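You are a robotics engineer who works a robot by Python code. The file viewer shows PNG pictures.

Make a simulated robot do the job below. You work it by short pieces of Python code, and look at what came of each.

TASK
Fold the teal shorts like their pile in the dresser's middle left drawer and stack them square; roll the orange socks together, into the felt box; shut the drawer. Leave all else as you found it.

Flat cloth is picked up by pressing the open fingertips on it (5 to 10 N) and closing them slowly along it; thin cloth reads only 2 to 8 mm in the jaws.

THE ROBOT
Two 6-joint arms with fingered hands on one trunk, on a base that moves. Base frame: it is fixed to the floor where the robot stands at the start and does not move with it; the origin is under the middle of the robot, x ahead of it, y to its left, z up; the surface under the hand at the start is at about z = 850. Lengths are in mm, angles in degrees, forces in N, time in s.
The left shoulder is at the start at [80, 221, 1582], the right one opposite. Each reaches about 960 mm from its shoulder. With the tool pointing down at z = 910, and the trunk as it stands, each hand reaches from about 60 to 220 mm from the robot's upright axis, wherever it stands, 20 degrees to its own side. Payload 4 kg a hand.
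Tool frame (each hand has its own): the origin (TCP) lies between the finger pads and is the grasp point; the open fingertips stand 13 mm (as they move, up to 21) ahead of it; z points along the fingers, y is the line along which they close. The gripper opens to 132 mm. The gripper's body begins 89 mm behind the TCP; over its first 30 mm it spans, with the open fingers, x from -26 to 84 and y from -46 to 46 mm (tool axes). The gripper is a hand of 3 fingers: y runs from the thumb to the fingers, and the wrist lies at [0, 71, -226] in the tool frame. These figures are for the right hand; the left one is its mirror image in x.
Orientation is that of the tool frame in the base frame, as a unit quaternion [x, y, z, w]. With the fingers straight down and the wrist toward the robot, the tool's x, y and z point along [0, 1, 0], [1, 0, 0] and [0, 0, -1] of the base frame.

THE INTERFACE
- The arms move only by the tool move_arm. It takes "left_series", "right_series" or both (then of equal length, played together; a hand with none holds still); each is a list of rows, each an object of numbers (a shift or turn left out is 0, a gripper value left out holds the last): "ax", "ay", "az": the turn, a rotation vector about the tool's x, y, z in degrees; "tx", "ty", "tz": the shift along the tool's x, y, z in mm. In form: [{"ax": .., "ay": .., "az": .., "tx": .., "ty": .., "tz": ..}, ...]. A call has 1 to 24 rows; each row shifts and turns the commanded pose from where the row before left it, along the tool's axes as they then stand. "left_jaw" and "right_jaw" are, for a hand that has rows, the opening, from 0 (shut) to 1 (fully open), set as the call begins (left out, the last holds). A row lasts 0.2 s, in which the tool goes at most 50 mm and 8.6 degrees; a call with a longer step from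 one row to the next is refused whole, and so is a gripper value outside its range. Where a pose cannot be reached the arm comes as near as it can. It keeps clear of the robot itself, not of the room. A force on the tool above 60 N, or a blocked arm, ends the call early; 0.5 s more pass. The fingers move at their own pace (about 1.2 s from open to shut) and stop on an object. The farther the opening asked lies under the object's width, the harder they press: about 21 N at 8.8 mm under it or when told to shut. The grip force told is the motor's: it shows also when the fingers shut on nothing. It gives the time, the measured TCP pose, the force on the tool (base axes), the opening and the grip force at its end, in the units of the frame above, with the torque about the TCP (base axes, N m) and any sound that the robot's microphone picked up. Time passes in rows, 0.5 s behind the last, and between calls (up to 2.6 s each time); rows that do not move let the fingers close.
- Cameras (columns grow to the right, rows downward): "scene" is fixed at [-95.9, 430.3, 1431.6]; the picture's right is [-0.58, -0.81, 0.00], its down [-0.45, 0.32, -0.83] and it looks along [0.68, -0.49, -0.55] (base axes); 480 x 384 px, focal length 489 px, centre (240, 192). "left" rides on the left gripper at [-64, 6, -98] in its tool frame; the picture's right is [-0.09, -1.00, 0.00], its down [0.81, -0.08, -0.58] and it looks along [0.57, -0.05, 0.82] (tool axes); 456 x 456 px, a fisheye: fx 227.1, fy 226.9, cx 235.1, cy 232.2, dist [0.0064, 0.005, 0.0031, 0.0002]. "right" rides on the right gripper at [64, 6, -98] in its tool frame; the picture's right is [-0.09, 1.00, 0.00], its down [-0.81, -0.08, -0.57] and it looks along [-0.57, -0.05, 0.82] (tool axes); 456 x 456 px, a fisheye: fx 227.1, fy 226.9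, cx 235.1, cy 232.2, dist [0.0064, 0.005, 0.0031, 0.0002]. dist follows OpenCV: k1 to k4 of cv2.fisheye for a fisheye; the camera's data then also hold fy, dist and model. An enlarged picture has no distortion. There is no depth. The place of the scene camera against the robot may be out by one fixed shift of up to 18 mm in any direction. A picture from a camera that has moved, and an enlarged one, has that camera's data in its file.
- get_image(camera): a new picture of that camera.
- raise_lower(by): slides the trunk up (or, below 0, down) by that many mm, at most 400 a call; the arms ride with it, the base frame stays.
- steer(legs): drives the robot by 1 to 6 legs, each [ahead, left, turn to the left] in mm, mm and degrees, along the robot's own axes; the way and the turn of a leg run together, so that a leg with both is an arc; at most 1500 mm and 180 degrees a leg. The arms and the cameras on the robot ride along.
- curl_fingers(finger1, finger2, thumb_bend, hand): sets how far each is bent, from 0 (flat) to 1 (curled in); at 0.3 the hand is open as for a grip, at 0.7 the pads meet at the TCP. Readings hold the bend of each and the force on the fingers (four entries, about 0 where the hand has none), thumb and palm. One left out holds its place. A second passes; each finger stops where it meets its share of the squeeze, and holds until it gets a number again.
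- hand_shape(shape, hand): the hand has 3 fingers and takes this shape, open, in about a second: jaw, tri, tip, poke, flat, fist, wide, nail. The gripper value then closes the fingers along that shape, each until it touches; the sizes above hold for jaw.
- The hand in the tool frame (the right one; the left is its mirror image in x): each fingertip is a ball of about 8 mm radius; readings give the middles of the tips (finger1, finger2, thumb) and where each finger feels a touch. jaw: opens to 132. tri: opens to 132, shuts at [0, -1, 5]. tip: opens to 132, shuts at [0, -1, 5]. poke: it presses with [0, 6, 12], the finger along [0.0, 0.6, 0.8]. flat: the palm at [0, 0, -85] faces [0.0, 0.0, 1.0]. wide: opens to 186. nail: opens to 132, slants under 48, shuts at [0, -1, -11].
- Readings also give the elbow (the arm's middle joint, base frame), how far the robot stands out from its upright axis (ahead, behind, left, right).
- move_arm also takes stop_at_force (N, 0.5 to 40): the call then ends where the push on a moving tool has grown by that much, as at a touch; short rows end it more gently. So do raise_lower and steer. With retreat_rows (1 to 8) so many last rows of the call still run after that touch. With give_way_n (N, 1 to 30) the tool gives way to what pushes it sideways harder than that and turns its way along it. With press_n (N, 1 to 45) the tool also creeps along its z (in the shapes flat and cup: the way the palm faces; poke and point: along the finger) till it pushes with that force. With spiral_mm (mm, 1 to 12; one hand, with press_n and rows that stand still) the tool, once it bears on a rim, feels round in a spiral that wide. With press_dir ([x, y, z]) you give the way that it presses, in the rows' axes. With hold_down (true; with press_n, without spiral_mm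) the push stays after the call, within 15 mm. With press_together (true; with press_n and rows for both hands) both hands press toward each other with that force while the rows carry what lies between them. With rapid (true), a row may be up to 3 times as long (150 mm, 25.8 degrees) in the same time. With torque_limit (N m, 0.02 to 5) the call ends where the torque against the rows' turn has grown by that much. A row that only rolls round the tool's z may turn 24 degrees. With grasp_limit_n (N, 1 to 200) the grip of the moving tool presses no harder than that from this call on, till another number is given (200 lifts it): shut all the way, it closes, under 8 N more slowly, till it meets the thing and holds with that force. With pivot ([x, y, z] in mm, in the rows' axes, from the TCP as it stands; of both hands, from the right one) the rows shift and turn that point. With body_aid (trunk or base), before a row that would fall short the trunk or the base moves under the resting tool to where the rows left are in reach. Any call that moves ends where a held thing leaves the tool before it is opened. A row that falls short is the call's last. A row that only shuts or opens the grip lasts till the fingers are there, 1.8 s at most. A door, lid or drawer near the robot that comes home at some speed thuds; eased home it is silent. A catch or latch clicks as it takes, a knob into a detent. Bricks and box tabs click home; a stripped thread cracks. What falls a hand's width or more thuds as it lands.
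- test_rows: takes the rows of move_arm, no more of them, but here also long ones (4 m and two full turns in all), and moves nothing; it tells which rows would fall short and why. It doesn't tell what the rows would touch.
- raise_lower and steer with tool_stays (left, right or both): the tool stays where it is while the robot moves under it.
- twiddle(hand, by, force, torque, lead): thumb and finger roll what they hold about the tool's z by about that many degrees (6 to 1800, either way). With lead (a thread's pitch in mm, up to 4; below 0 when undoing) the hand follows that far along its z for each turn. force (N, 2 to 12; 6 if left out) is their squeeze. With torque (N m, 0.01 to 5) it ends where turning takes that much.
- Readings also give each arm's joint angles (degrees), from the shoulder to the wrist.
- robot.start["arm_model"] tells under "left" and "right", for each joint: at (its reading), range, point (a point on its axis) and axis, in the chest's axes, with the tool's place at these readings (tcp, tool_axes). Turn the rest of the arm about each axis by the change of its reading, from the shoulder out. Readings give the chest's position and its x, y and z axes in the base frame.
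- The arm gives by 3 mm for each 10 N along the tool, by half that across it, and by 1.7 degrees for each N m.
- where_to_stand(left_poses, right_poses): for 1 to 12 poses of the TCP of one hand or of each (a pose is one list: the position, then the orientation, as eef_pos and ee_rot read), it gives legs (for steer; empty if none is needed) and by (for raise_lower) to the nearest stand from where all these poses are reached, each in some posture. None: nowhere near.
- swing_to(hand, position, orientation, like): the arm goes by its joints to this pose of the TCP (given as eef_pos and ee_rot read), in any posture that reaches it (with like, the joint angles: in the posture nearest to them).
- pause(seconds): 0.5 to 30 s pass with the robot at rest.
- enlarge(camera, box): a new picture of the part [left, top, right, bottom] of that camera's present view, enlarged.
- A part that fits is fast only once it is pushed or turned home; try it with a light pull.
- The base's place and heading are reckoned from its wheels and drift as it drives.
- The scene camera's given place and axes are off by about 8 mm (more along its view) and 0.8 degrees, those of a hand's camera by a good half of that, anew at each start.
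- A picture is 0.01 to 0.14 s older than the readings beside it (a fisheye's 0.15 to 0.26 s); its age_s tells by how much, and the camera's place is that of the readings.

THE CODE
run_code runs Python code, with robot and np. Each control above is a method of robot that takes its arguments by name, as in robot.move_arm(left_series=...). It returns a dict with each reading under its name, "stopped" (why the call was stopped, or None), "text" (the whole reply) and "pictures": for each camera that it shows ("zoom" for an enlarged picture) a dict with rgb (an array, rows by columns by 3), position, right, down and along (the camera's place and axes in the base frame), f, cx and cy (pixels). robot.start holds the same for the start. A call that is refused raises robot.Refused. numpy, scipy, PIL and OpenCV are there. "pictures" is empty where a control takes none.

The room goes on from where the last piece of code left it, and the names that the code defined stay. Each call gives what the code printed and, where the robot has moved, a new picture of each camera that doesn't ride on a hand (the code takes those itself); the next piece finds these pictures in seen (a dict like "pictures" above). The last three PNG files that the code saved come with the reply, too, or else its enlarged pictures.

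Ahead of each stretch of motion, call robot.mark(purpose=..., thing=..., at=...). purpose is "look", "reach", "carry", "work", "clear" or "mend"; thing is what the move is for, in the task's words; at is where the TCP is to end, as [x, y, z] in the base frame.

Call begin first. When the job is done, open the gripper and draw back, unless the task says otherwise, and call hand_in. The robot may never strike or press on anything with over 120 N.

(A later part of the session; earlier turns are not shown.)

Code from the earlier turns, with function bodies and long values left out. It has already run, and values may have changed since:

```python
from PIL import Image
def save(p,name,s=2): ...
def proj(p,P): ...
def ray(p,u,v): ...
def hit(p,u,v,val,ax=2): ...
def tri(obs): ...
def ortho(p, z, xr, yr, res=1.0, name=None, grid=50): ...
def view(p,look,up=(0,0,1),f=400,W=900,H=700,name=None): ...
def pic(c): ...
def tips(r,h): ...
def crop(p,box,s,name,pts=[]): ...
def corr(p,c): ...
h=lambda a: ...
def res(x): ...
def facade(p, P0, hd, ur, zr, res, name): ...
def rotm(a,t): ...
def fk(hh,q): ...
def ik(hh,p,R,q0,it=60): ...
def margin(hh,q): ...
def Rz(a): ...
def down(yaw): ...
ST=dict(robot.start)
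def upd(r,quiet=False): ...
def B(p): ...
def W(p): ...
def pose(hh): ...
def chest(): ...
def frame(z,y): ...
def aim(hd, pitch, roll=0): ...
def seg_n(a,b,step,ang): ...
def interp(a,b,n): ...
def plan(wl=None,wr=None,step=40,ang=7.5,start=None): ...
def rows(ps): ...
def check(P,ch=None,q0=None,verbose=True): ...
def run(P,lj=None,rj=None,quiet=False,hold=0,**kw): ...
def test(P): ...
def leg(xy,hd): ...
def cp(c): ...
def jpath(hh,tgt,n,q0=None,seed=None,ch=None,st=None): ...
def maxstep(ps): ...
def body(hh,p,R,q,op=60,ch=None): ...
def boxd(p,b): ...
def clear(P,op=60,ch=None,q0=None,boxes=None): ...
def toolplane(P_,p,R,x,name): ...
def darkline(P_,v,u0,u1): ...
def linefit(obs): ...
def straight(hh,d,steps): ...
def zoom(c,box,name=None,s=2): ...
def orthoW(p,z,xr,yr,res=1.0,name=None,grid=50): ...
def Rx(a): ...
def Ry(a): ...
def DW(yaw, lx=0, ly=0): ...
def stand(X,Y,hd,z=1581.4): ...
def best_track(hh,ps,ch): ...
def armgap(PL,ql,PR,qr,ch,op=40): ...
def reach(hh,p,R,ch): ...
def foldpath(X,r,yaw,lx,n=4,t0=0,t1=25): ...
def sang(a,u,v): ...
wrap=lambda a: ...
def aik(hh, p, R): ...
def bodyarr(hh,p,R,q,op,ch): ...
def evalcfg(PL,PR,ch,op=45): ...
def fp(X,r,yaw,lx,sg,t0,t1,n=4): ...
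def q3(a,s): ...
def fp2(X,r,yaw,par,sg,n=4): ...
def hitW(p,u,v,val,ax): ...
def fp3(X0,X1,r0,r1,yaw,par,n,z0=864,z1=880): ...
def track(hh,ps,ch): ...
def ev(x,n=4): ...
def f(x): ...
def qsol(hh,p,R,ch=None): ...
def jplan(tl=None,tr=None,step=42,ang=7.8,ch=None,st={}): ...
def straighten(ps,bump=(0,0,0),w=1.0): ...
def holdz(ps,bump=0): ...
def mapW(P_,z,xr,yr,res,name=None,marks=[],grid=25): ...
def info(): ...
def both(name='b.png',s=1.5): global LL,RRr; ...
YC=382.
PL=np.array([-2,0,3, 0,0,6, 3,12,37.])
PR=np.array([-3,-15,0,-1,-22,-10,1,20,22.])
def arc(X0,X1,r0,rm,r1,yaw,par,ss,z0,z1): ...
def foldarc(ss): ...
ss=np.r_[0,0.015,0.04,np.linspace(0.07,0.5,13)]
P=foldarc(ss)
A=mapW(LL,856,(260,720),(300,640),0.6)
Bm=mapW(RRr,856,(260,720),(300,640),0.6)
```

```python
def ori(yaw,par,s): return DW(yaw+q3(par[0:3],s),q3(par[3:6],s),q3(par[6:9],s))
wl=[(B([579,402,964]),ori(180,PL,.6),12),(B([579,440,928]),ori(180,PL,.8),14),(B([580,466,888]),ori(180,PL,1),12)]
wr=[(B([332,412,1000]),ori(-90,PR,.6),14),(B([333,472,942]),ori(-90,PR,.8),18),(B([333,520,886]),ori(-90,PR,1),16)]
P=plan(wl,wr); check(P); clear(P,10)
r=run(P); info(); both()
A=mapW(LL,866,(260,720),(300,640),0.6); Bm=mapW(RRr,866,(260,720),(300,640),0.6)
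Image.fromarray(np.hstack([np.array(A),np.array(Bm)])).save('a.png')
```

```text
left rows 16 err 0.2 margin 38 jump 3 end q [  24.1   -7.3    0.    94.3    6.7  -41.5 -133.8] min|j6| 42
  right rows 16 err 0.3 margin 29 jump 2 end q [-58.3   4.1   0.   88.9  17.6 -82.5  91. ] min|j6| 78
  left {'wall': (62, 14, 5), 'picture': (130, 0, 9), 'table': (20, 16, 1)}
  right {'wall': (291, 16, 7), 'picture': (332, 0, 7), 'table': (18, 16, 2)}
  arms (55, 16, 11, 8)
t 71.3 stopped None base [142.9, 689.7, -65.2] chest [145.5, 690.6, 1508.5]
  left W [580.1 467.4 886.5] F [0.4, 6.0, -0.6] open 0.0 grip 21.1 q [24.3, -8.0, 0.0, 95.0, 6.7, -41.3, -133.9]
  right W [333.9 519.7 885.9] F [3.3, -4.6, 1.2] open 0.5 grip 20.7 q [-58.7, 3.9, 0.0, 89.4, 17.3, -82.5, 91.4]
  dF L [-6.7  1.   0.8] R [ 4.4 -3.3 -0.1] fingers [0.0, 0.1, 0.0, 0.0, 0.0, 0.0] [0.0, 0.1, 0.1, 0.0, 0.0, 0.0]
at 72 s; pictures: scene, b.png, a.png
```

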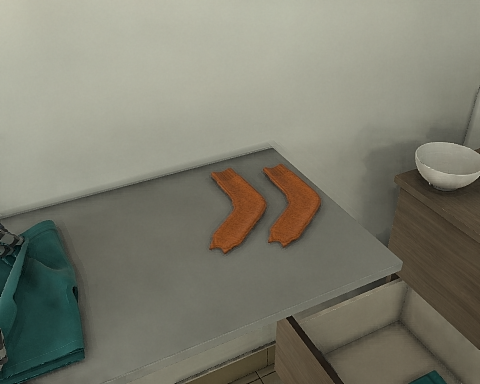

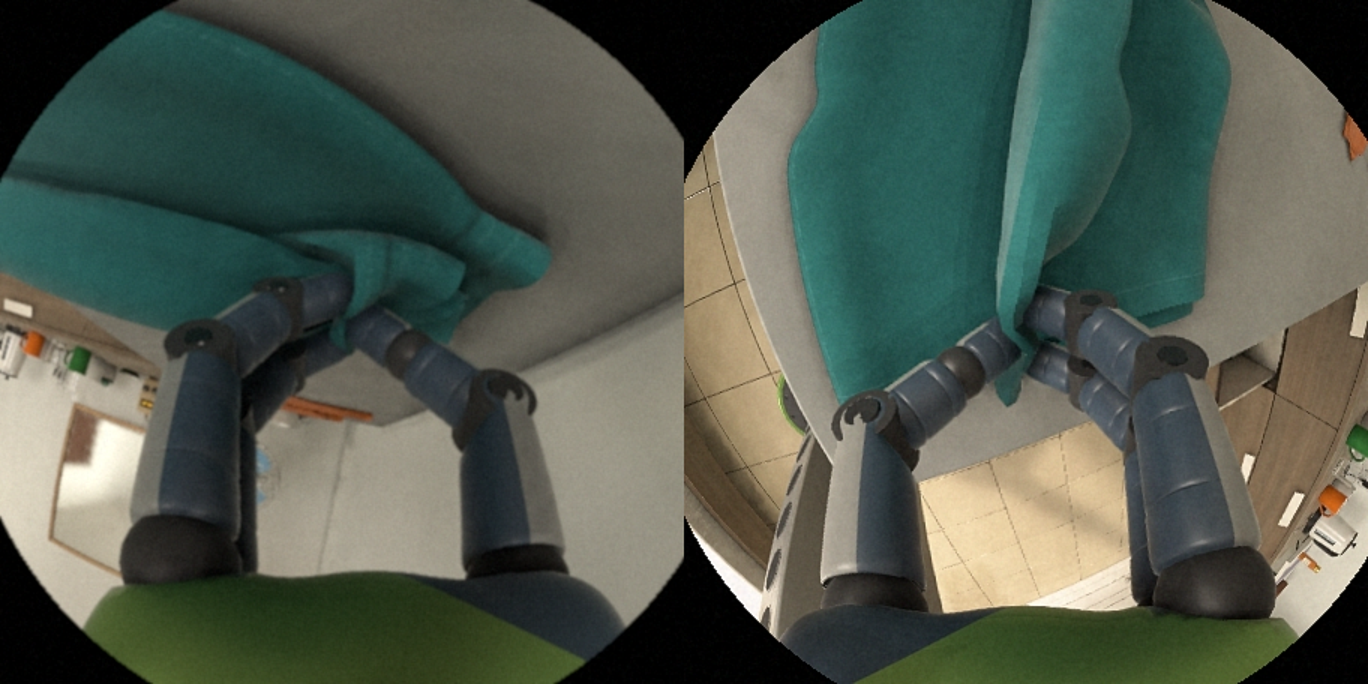

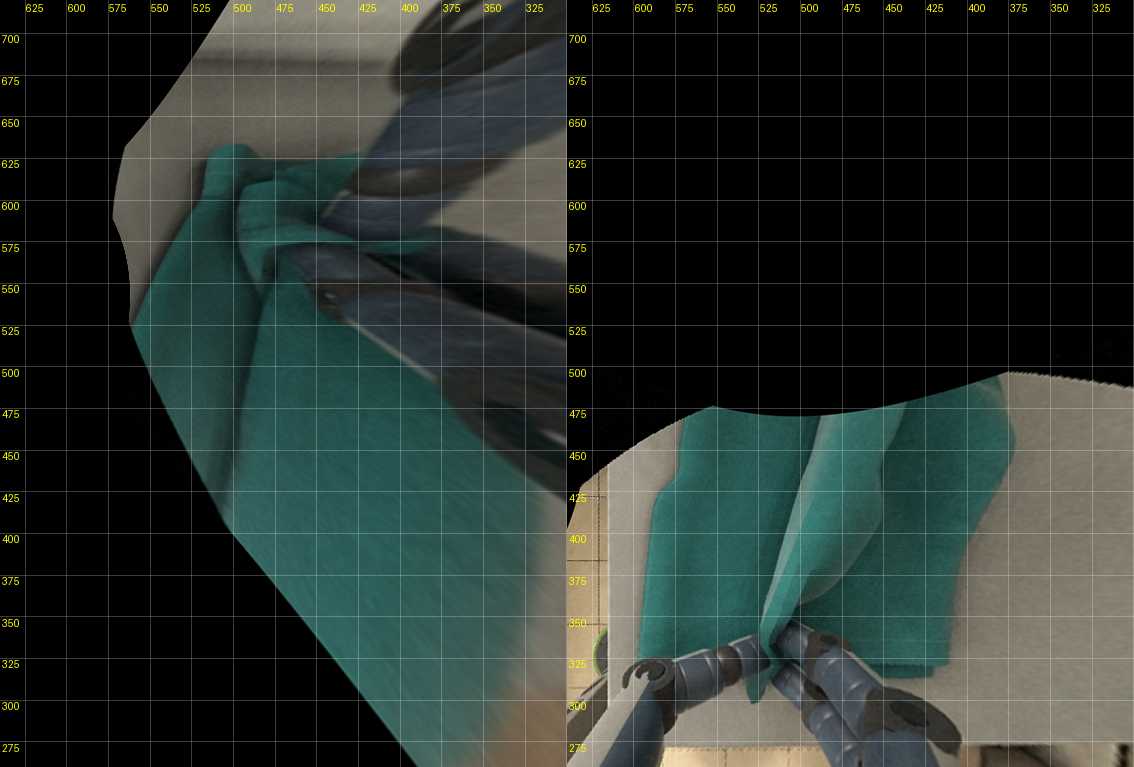

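```python
zoom('scene',[0,200,140,384],'c.png')
RL1=ori(180,PL,1);RR1=ori(-90,PR,1)
P=plan([(B([578,474,884]),RL1,4)],[(B([333,528,884]),RR1,4)]); run(P,quiet=True)
robot.mark(purpose='clear',thing='teal shorts',at=[float(v) for v in B([578,520,950])])
P=plan([(B([578,475,885]),RL1,1),(B([578,492,908]),RL1,8),(B([578,520,950]),RL1,16)],[(B([333,529,885]),RR1,1),(B([333,548,908]),RR1,8),(B([333,572,955]),RR1,16)])
check(P); clear(P,30)
r=run(P,lj=30/132,rj=26/132); info(); both()
zoom('scene',[0,200,140,384],'a.png');
```

```text
left rows 11 err 0.3 margin 29 jump 2 end q [  32.6  -12.     0.   109.    13.2  -52.9 -142.9] min|j6| 41
  right rows 11 err 0.2 margin 24 jump 2 end q [-65.5   5.5   0.   98.8  16.  -91.1 101. ] min|j6| 82
  left {'wall': (58, 0, 5), 'picture': (248, 10, 9), 'table': (17, 0, 1)}
  right {'wall': (291, 0, 7), 'picture': (367, 11, 9), 'table': (12, 0, 2)}
  arms (20, 11, 11, 8)
t 77.3 stopped None base [142.9, 689.7, -65.2] chest [145.5, 690.9, 1508.5]
  left W [578.5 519.  950.3] F [5.3, 2.9, -1.3] open 30.8 grip 0.1 q [32.7, -12.6, 0.0, 109.7, 13.2, -52.6, -142.6]
  right W [330.3 571.6 954.2] F [-1.1, -1.6, 0.9] open 27.4 grip 0.0 q [-65.9, 4.8, 0.0, 99.7, 15.8, -91.3, 101.4]
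  dF L [-1.3 -1.2  0.1] R [-0.4 -1.1 -0.4] fingers [0.0, 0.1, 0.0, 0.0, 0.0, 0.0] [0.1, 0.1, 0.1, 0.0, 0.0, 0.1]
at 77 s; pictures: scene, c.png, b.png, a.png
```

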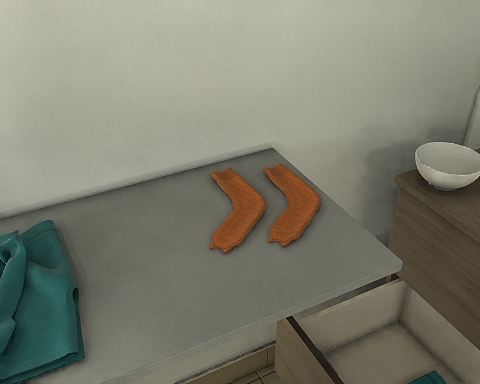

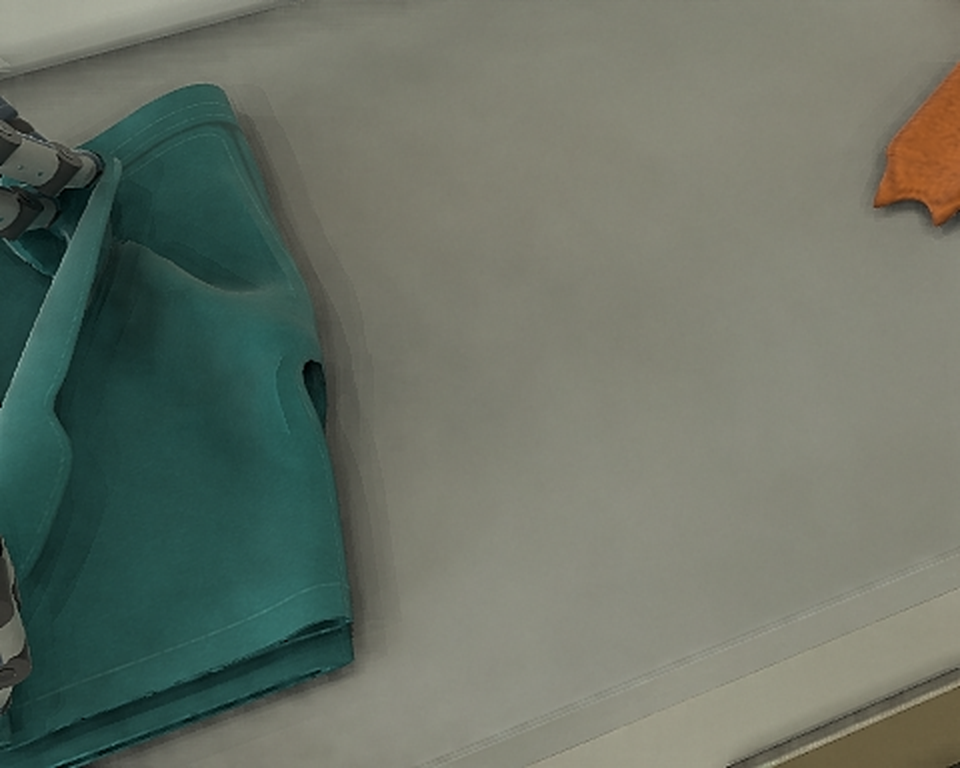

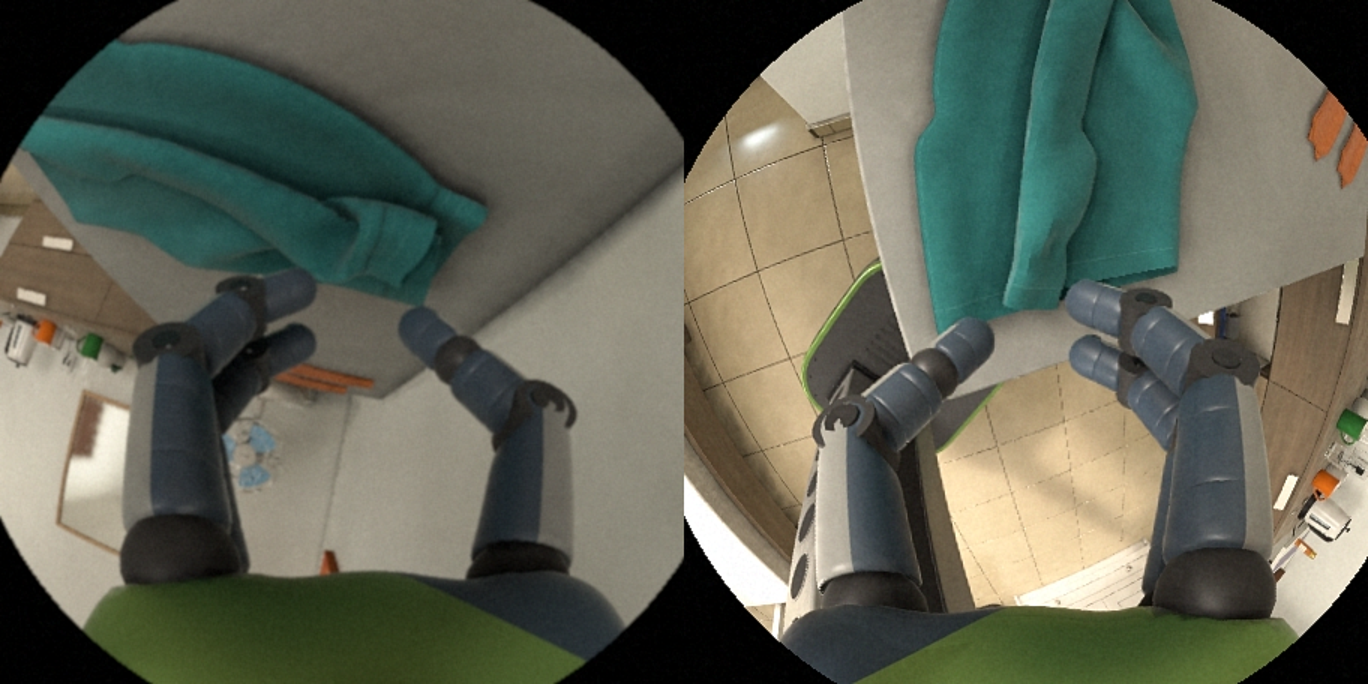

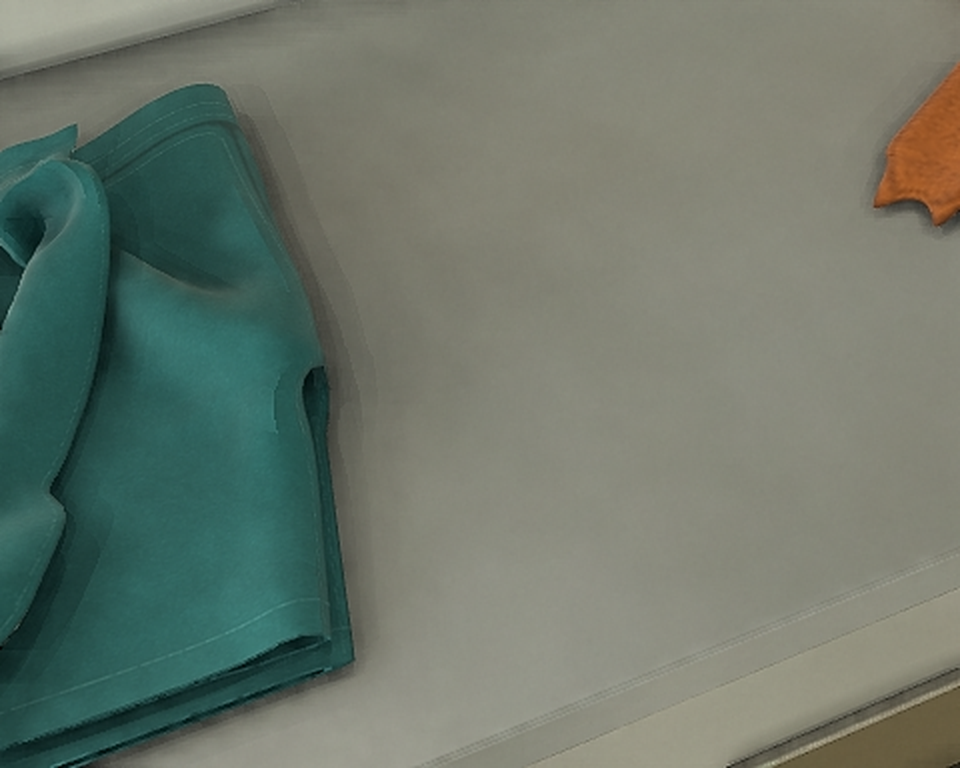

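```python
A=mapW(LL,872,(270,680),(340,640),0.5); Bm=mapW(RRr,872,(270,680),(340,640),0.5)
Image.fromarray(np.hstack([np.array(A),np.array(Bm)])).save('a.png')
ZL=zoom('left',[170,90,340,230],'b.png'); ZR=zoom('right',[170,60,340,230],'c.png')
```

```text
at 77 s; pictures: a.png, b.png, c.png
```

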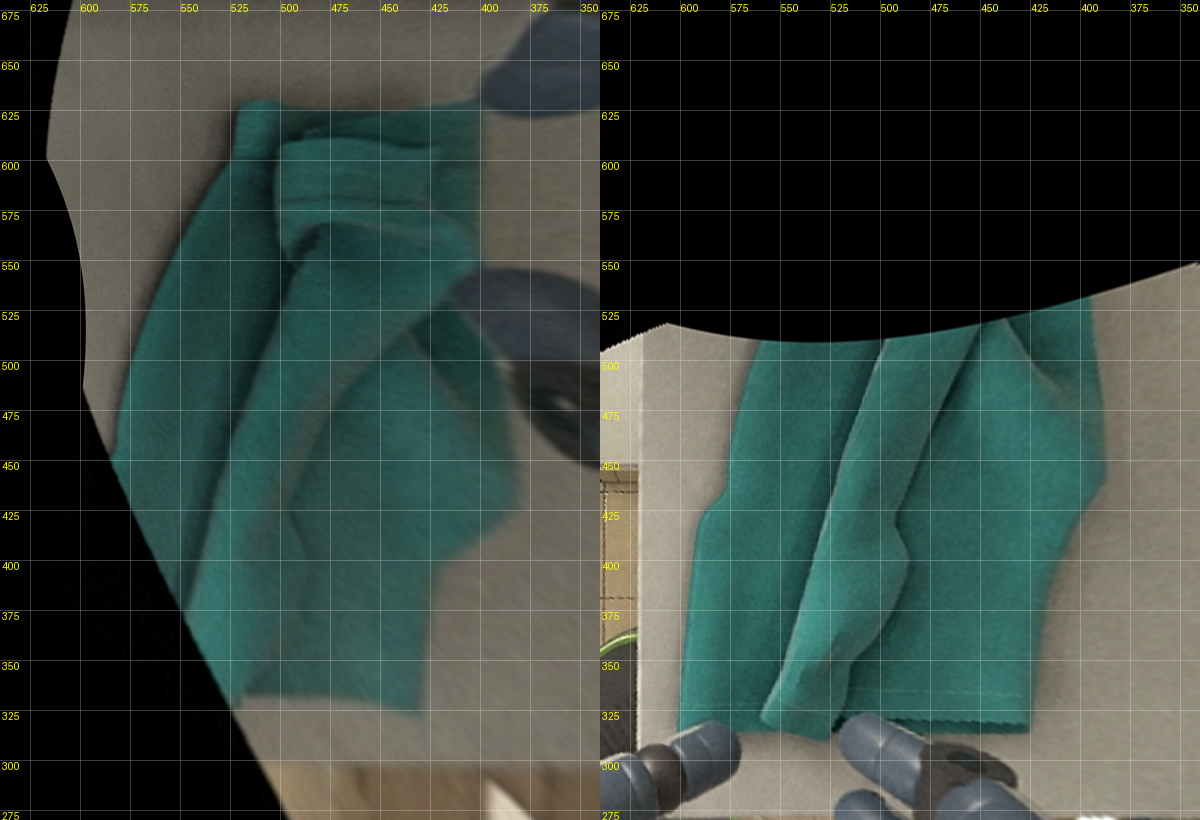

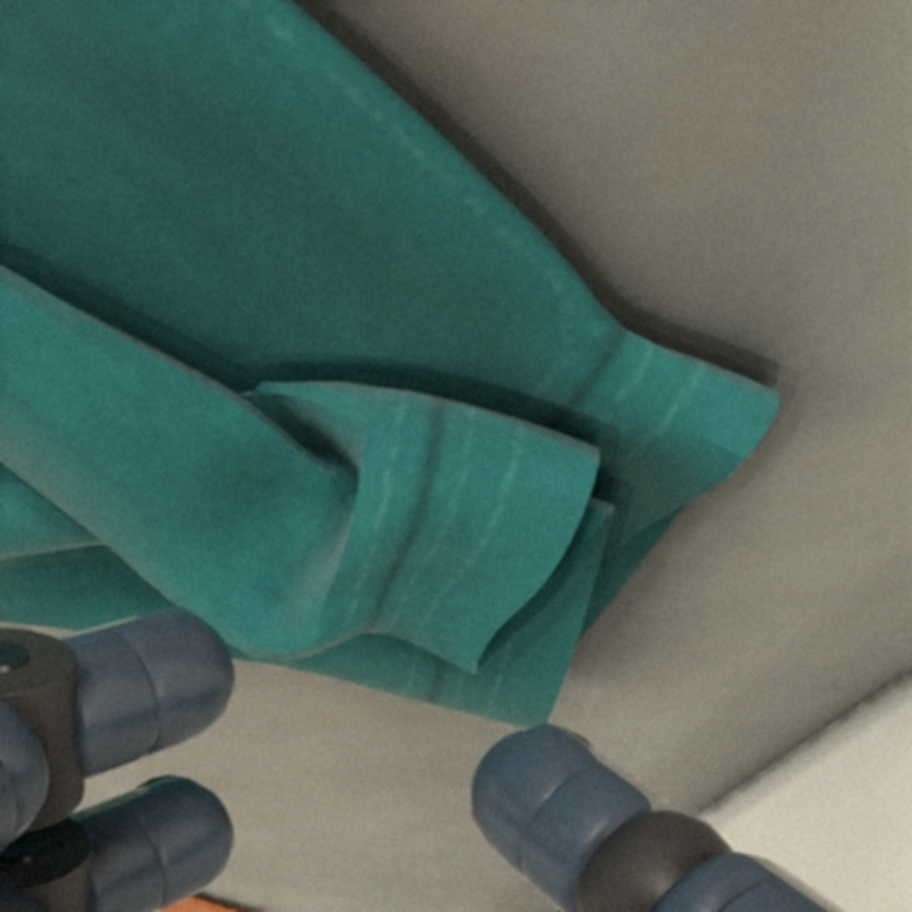

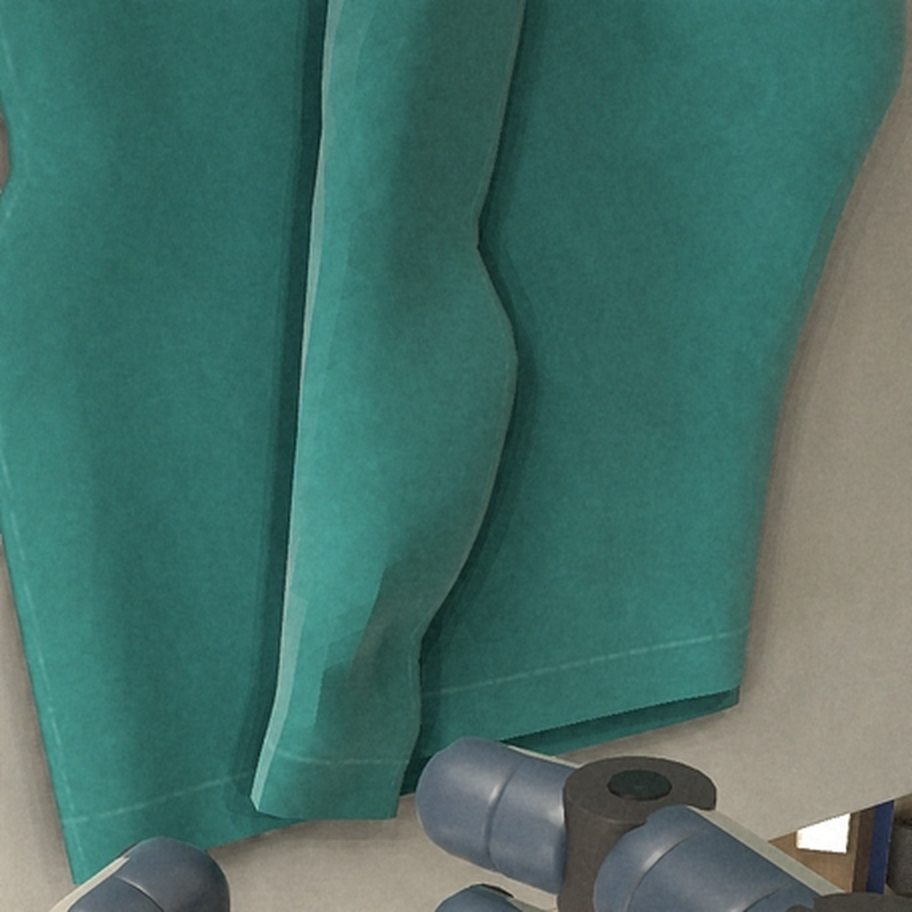

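```python
def shifted(p,d):
    q=dict(p); q['position']=p['position']+B(d); return q
Sd=shifted(cp('scene'),[-7,-20,0])
def zuv(Z,P_,u,v): return proj(P_,Z['position']+ray(Z,u,v)*300)
for nm,a,b in [('notch',None,(479,240)),('bump',None,(517,360)),('hem corner',None,(395,818)),('hem fold',None,(254,805))]:
    print(nm,[hitW(ZR,b[0]/2,b[1]/2,z,2) for z in (865,880)])
for nm,a in [('corner',(477,668)),('band low',(375,632)),('bulge',(270,658)),('edge',(105,545)),('fold top',(598,452)),('under top',(612,503)),('lower corner',(778,398))]:
    print(nm,[hitW(ZL,a[0]/2,a[1]/2,z,2) for z in (865,880,895)])
ZS=shifted(zoom('scene',[0,200,140,384]),[-7,-20,0])
print('notch',W(tri([(ZR,479/2,240/2),(ZS,52/2,490/2)])[0]), 'edge/wrinkle',W(tri([(ZL,105/2,545/2),(ZS,110/2,250/2)])[0]),'corner',W(tri([(ZL,477/2,668/2),(ZS,77/2,125/2)])[0]))
```

```text
notch [array([420.9, 488. , 865. ]), array([417.8, 496.6, 880. ])]
bump [array([399.1, 480.9, 865. ]), array([397.7, 490.1, 880. ])]
hem corner [array([305.6, 523.2, 865. ]), array([311.3, 529.2, 880. ])]
hem fold [array([318.2, 557.6, 865. ]), array([323. , 560.9, 880. ])]
corner [array([609.6, 408.7, 865. ]), array([605.1, 434.5, 880. ]), array([600.7, 460.2, 895. ])]
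band low [array([581.5, 414.1, 865. ]), array([580.3, 439.2, 880. ]), array([579.1, 464.4, 895. ])]
bulge [array([556. , 387.9, 865. ]), array([557.7, 416. , 880. ]), array([559.4, 444.1, 895. ])]
edge [array([513.6, 423.6, 865. ]), array([520.1, 447.7, 880. ]), array([526.7, 471.7, 895. ])]
fold top [array([610.1, 491.7, 865. ]), array([605.6, 507.9, 880. ]), array([601.1, 524.2, 895. ])]
under top [array([617.4, 479.9, 865. ]), array([612.1, 497.5, 880. ]), array([606.7, 515.1, 895. ])]
lower corner [array([632.2, 512.6, 865. ]), array([625.1, 526.4, 880. ]), array([618.1, 540.2, 895. ])]
notch [422.9 483.4 858.8] edge/wrinkle [520.9 446.4 880.8] corner [603.  448.1 888.3]
at 77 s; pictures: 112_zoom.png
```

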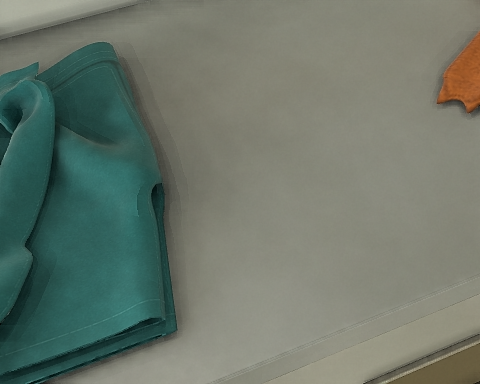

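```python
def clear2(P,ops):
    c,C=chest(); g=[]
    for i in range(len(P['left'])):
        A,ra=bodyarr('left',*P['left'][i],qsol('left',*P['left'][i]),ops[0],(c,C)); Bq,rb=bodyarr('right',*P['right'][i],qsol('right',*P['right'][i]),ops[1],(c,C))
        M=np.linalg.norm(A[:,None]-Bq[None],axis=2)-ra[:,None]-rb[None]; g.append((round(M.min()),i)+tuple(int(v) for v in np.unravel_index(M.argmin(),M.shape)))
    print('  arm gap',min(g),' wall',min(702-W(a)[0]-r for p,R in P['left'] for a,r in body('left',p,R,qsol('left',p,R),ops[0])).round())
for lxr,lyl,lyr in [(-15,5,0),(-20,10,-5),(-20,15,-10),(-12,15,-10)]:
    RLs=DW(174,0,lyl); RRs=DW(-90,lxr,lyr)
    wl=[(B([548,424,915]),RLs),(B([548,421,875]),RLs,14),(B([570,545,875]),RLs,12),(B([572,560,915]),RLs,20)]
    wr=[(B([362,480,915]),RRs),(B([362,477,875]),RRs,14),(B([374,598,875]),RRs,12),(B([372,605,915]),RRs,20)]
    P=plan(wl,wr); check(P); clear2(P,(84,4))
```

```text
left rows 22 err 0.3 margin 27 jump 10 end q [  19.6  -10.5    0.   107.7  -17.6  -60.2 -145.1] min|j6| 53
  right rows 22 err 0.3 margin 23 jump 6 end q [-57.5   7.3   0.   87.5  40.1 -80.7  85.3] min|j6| 76
  arm gap (20, 22, 11, 8)  wall 45.0
  left rows 22 err 0.3 margin 25 jump 9 end q [  22.6  -12.1    0.   108.6  -12.2  -56.2 -146.8] min|j6| 50
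  right rows 22 err 0.3 margin 24 jump 7 end q [-54.9   4.8   0.   88.5  46.4 -78.4  77.9] min|j6| 74
  arm gap (21, 0, 11, 8)  wall 45.0
  left rows 22 err 0.2 margin 23 jump 8 end q [  25.7  -13.6    0.   109.1   -6.2  -52.3 -149.3] min|j6| 46
  right rows 22 err 0.3 margin 21 jump 8 end q [-52.3   5.4   0.   86.4  51.9 -80.6  74.2] min|j6| 77
  arm gap (21, 0, 11, 8)  wall 45.0
  left rows 22 err 0.2 margin 23 jump 8 end q [  25.7  -13.6    0.   109.1   -6.2  -52.3 -149.3] min|j6| 46
  right rows 22 err 0.3 margin 17 jump 8 end q [-52.5   9.8   0.   82.2  50.8 -85.6  80.7] min|j6| 82
  arm gap (21, 0, 11, 8)  wall 45.0
at 77 s; pictures: none, as the robot has not moved
```

```python
robot.mark(purpose='mend',thing='turned-back side edge of the teal shorts',at=[float(v) for v in B([570,545,877])])
RLs=DW(174,0,10); RRs=DW(-90,-18,-3)
wl=[(B([550,440,932]),RLs,25),(B([548,420,910]),RLs,16),(B([548,419,877]),RLs,12)]
wr=[(B([358,492,932]),RRs,25),(B([362,474,910]),RRs,16),(B([363,473,877.5]),RRs,12)]
P=plan(wl,wr); r=run(P,lj=84/132,rj=0.02); info(); both('a.png')
print(W(tips(ST,'left')),W(tips(ST,'right')))
```

```text
t 80.6 stopped None base [142.9, 689.7, -65.2] chest [145.4, 689.7, 1508.5]
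  left W [547.  419.8 876.7] F [6.9, 3.5, -1.0] open 83.3 grip 0.1 q [2.2, -0.7, 0.0, 91.2, -27.8, -57.6, -121.2]
  right W [363.7 472.8 877. ] F [-0.6, -0.6, 1.0] open 3.5 grip 0.0 q [-38.4, 7.4, 0.0, 80.1, 46.0, -87.0, 63.8]
  dF L [ 0.2 -0.4  0.4] R [-0.1 -0.  -0.3] fingers [0.0, 0.1, 0.0, 0.0, 0.0, 0.0] [0.0, 0.1, 0.1, 0.1, 0.0, 0.1]
[[498.1 435.5 868.7]
 [495.9 412.1 872.8]
 [597.8 414.1 873.7]] [[376.  464.2 875.4]
 [354.1 464.6 868.7]
 [365.4 483.  873.2]]
at 81 s; pictures: scene, a.png
```

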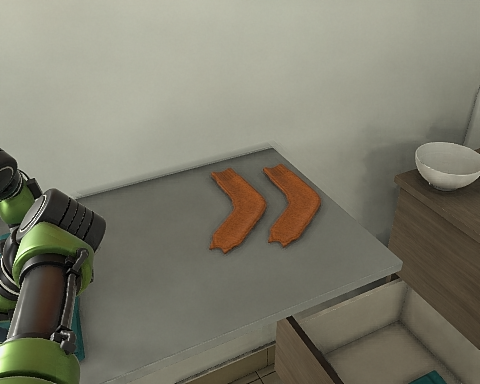

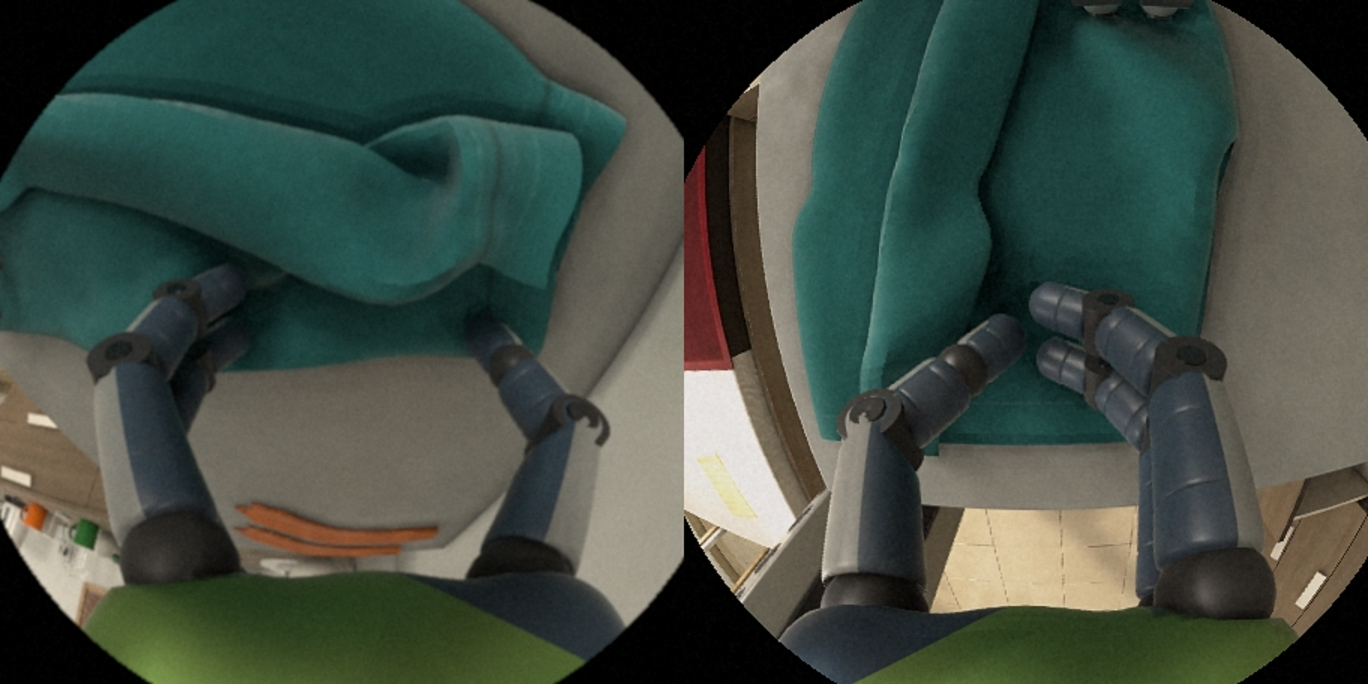

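```python
RRs=DW(-90,-12,-8)
P=plan([(B([549,428,876.5]),RLs,8),(B([560,492,876.5]),RLs,10)],[(B([364,482,875]),RRs,8),(B([369,546,875]),RRs,10)]); check(P); clear2(P,(84,4))
r=run(P); info(); both('a.png')
```

```text
left rows 9 err 0.1 margin 40 jump 1 end q [  11.7   -7.     0.    97.5  -21.5  -53.6 -131.9] min|j6| 54
  right rows 9 err 0.1 margin 23 jump 3 end q [-45.9  10.8   0.   74.8  49.3 -86.1  71.7] min|j6| 86
  arm gap (39, 1, 9, 7)  wall 67.0
t 82.9 stopped None base [142.9, 689.7, -65.2] chest [145.5, 690.3, 1508.5]
  left W [560.1 491.7 876.9] F [6.9, 3.4, -1.2] open 83.5 grip 0.0 q [11.7, -7.5, 0.0, 98.3, -21.2, -53.7, -132.3]
  right W [369.6 546.1 875.5] F [-0.5, -0.6, 1.2] open 3.5 grip 0.1 q [-46.1, 10.5, 0.0, 75.5, 49.2, -86.4, 72.1]
  dF L [ 0.2 -0.5  0.2] R [ 0.   0.  -0.1] fingers [0.0, 0.0, 0.0, 0.0, 0.0, 0.0] [0.0, 0.0, 0.0, 0.0, 0.1, 0.1]
at 83 s; pictures: scene, a.png
```

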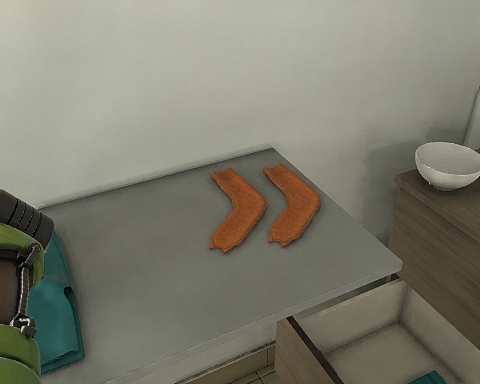

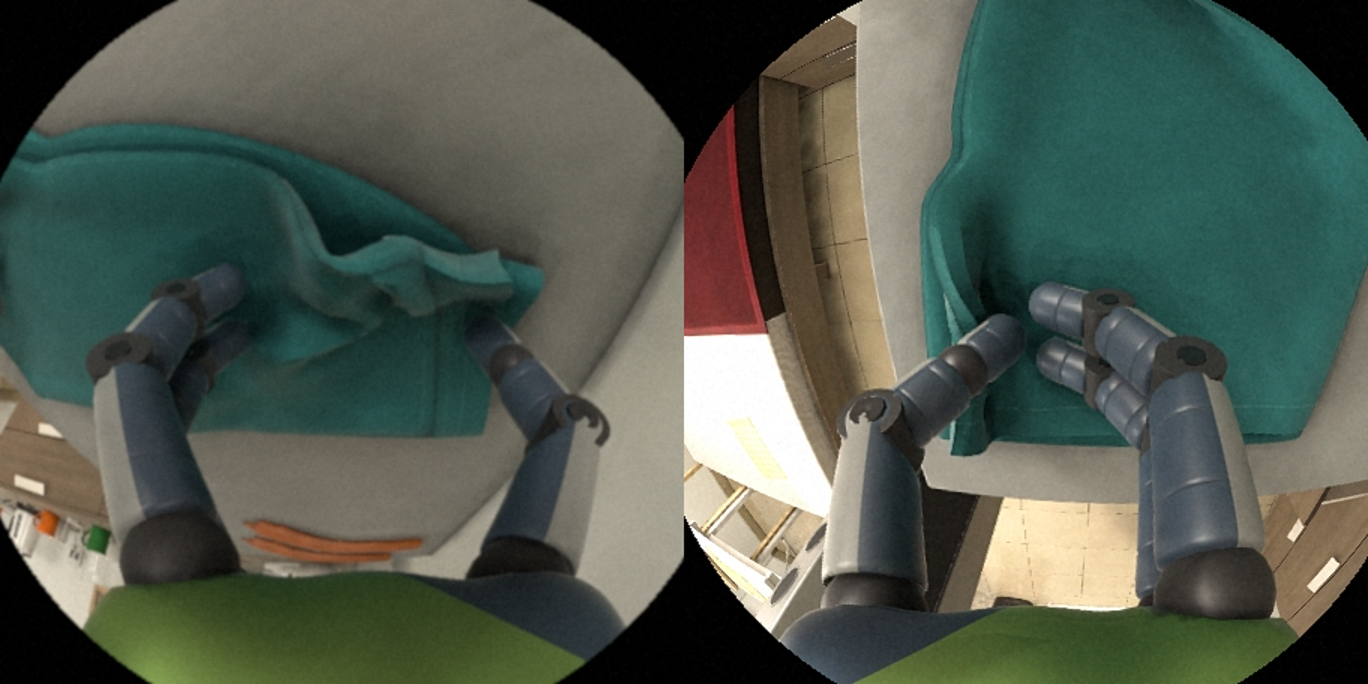

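```python
P=plan([(B([564,535,876]),RLs,9),(B([566,548,884]),RLs,10),(B([562,548,925]),RLs,20)],[(B([358,596,875]),RRs,9),(B([356,608,884]),RRs,10),(B([350,606,930]),RRs,20)]); check(P); clear2(P,(84,4))
r=run(P); info(); both('b.png')
A=mapW(LL,864,(270,680),(340,640),0.5); Bm=mapW(RRr,864,(270,680),(340,640),0.5)
Image.fromarray(np.hstack([np.array(A),np.array(Bm)])).save('a.png')
zoom('scene',[0,200,140,384],'c.png');
```

```text
left rows 11 err 0.3 margin 28 jump 3 end q [  19.7  -12.4    0.   110.6  -14.1  -58.5 -143.9] min|j6| 51
  right rows 11 err 0.1 margin 28 jump 3 end q [-53.5   6.    0.   90.1  48.5 -87.2  84.6] min|j6| 82
  arm gap (37, 11, 10, 7)  wall 61.0
t 85.6 stopped None base [142.9, 689.7, -65.2] chest [145.3, 690.7, 1508.5]
  left W [562.4 548.1 925.4] F [6.3, 3.7, -1.2] open 83.5 grip 0.1 q [19.8, -12.9, 0.0, 111.3, -13.8, -58.5, -144.5]
  right W [349.2 606.  929.7] F [-0.3, -0.5, 0.7] open 3.7 grip 0.0 q [-53.9, 5.4, 0.0, 91.0, 48.2, -87.1, 84.8]
  dF L [-0.5 -0.3  0.2] R [ 0.2  0.1 -0.6] fingers [0.2, 0.0, 0.1, 0.1, 0.0, 0.0] [0.0, 0.0, 0.0, 0.0, 0.0, 0.1]
at 86 s; pictures: scene, b.png, a.png, c.png
```

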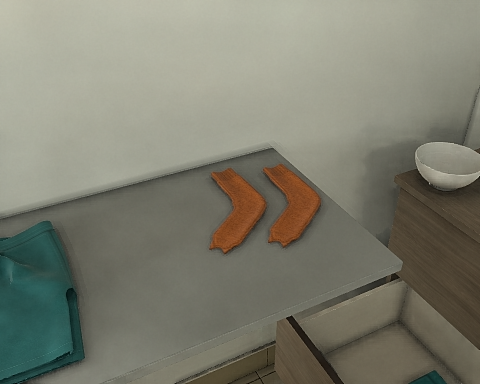

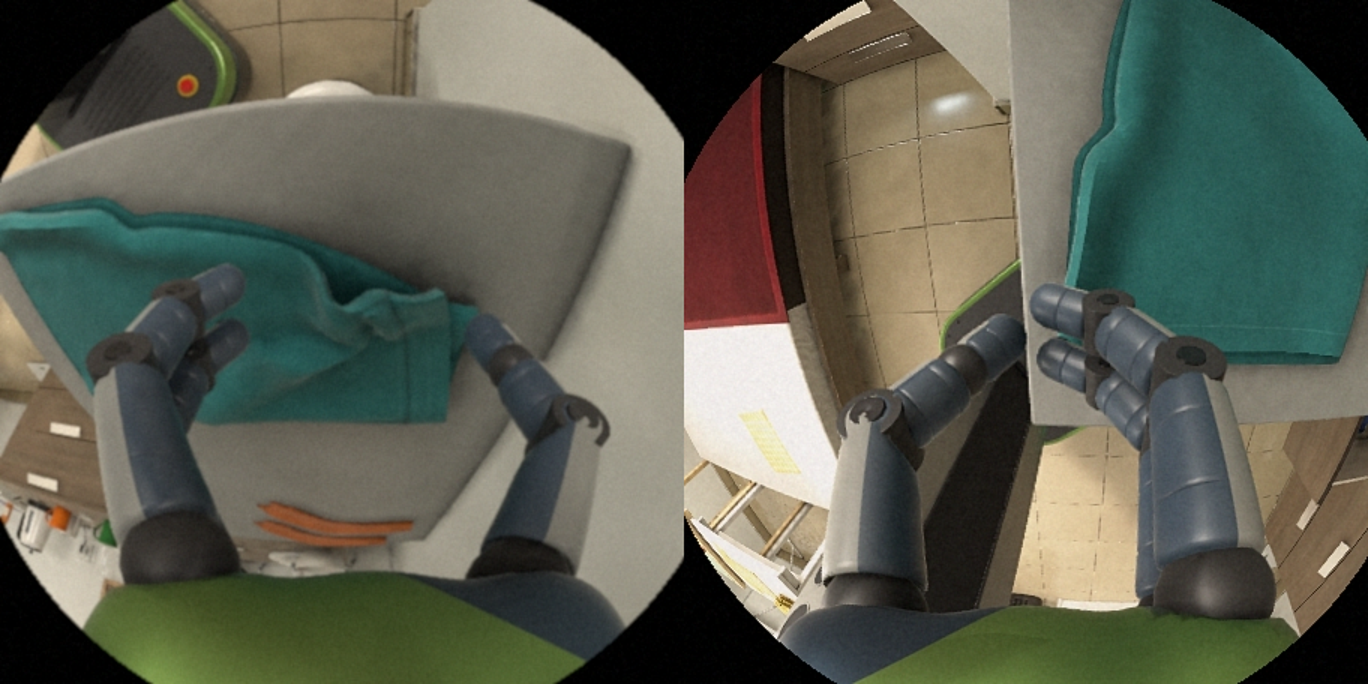

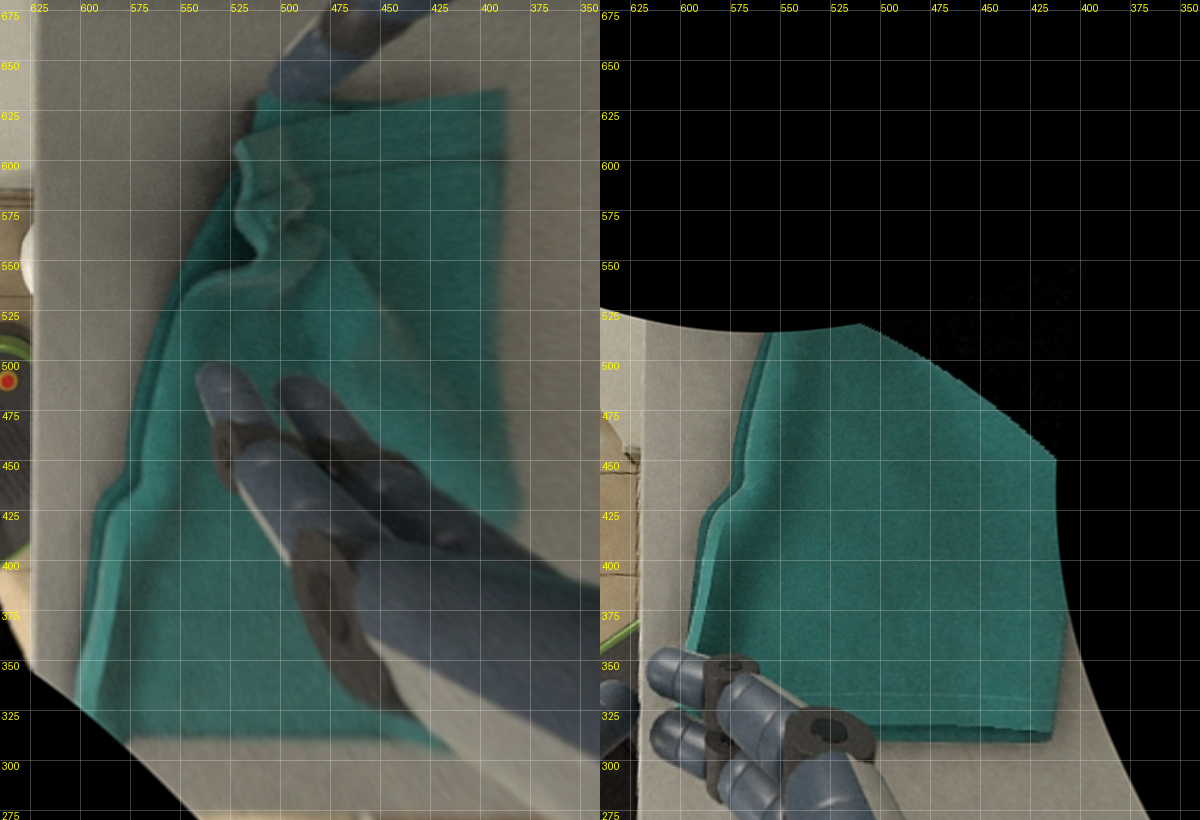

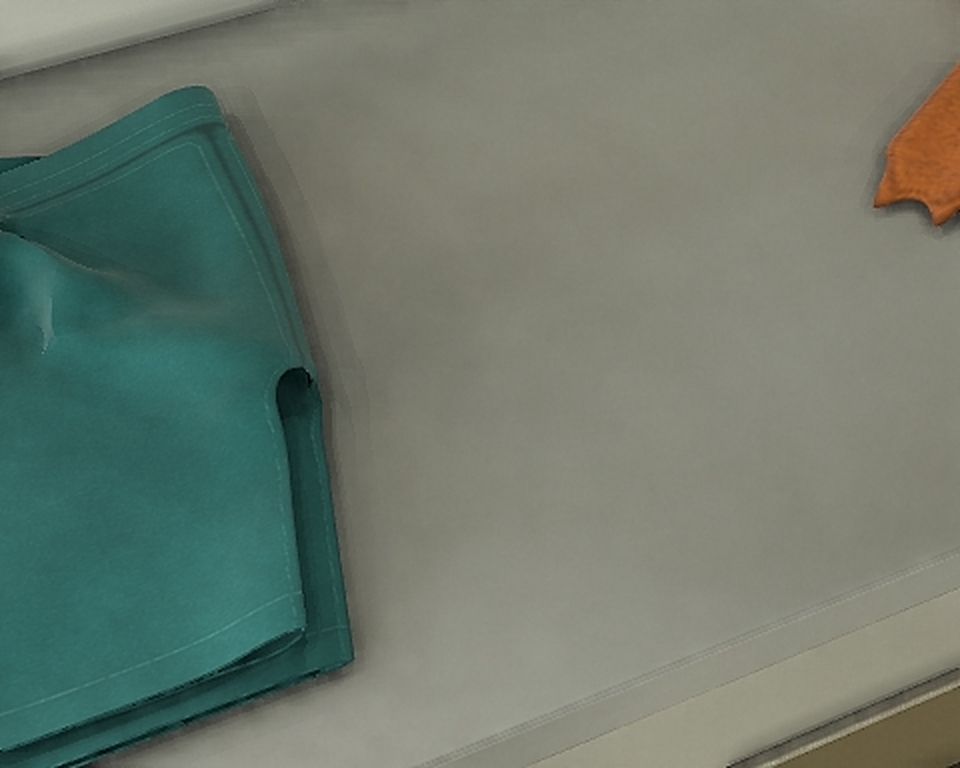

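```python
c,C=chest(); hd=ST['robot x, y, heading'][2]
def rel(p,ch=None): 
    c,C=ch or chest(); return c+C@np.array(p,float)
# check the drawer phase first, to choose the stand
DR={'wall':((702,-2000,0),(900,2000,2500)),'table':((248,-137,822),(705,615,850)),'upper':((-1100,-900,527),(530,-376,802)),'top':((-1100,-900,778),(545,-360,802)),'pull':((17,-376,722),(217,-353,765)),'front':((-285,-57,280),(515,-35,526)),'side':((-275,-440,290),(-250,-57,505))}
def AW(pitch,hdW=-90,roll=0): return aim(hdW-10,pitch,roll)
XP=212
way=[(B([XP-60,20,900]),AW(65)),(B([XP-60,-150,880]),AW(60)),(B([XP-50,-280,700]),AW(50)),(B([XP,-315,610]),AW(45)),(B([XP,-200,480]),AW(60)),(B([XP,-320,355]),AW(60)),(B([XP,-390,350]),AW(45))]
for X,Y,hd_,z in [(-110,400,-75,1130),(-110,360,-70,1130),(-90,400,-80,1130),(-130,380,-65,1130),(-110,400,-75,1060),(-110,360,-70,1060),(-110,360,-70,1200)]:
    ch=stand(X,Y,hd_,z); qs=[qsol('left',p,R,ch) for p,R in way]; sh=[aik('left',ch[1].T@(p-ch[0]),ch[1].T@R)[1] for p,R in way]
    cl={nm:[round(min(boxd(W(a),b)-r for a,r in body('left',p,R,q,5,ch))) for (p,R),q in zip(way,qs)] for nm,b in DR.items()}
    print(X,Y,hd_,z,'margin',[round(margin('left',q)-s) for q,s in zip(qs,sh)],'table',cl['table'],'upper',cl['upper'],'front',cl['front'],'pull',min(cl['pull']))
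```

```text
-110 400 -75 1130 margin [-64, -40, 5, 28, 27, -121, -147] table [32, 34, 34, -6, 16, 19, 19] upper [388, 219, 76, 41, 151, 46, 34] front [282, 288, 231, 192, 51, 149, 141] pull 51
-110 360 -70 1130 margin [-63, -42, 3, 25, 24, -106, -133] table [32, 34, 34, -6, 20, 17, 16] upper [388, 219, 76, 41, 151, 46, 34] front [271, 276, 231, 192, 51, 145, 137] pull 51
-90 400 -80 1130 margin [-63, -43, 3, 25, 24, -104, -131] table [26, 26, 24, -8, 10, 8, 7] upper [388, 219, 76, 41, 151, 46, 34] front [270, 276, 231, 192, 51, 145, 137] pull 51
-130 380 -65 1130 margin [-62, -38, 8, 33, 31, -139, -165] table [40, 44, 45, -4, 23, 29, 32] upper [388, 219, 76, 41, 151, 46, 34] front [295, 302, 231, 192, 51, 150, 146] pull 51
-110 400 -75 1060 margin [-54, -48, -5, 17, 13, -78, -103] table [29, 32, 40, -5, 31, 9, 10] upper [388, 219, 76, 41, 151, 46, 34] front [233, 246, 228, 192, 51, 122, 112] pull 51
-110 360 -70 1060 margin [-51, -51, -7, 14, 11, -63, -88] table [29, 32, 41, -3, 33, 7, 9] upper [388, 219, 76, 41, 151, 46, 34] front [222, 234, 214, 192, 51, 122, 111] pull 51
-110 360 -70 1200 margin [-54, -33, 13, 39, 29, -154, -180] table [38, 41, 40, -6, 7, 15, 17] upper [388, 219, 76, 41, 151, 46, 34] front [344, 331, 231, 192, 51, 150, 164] pull 51
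at 86 s; pictures: none, as the robot has not moved
```

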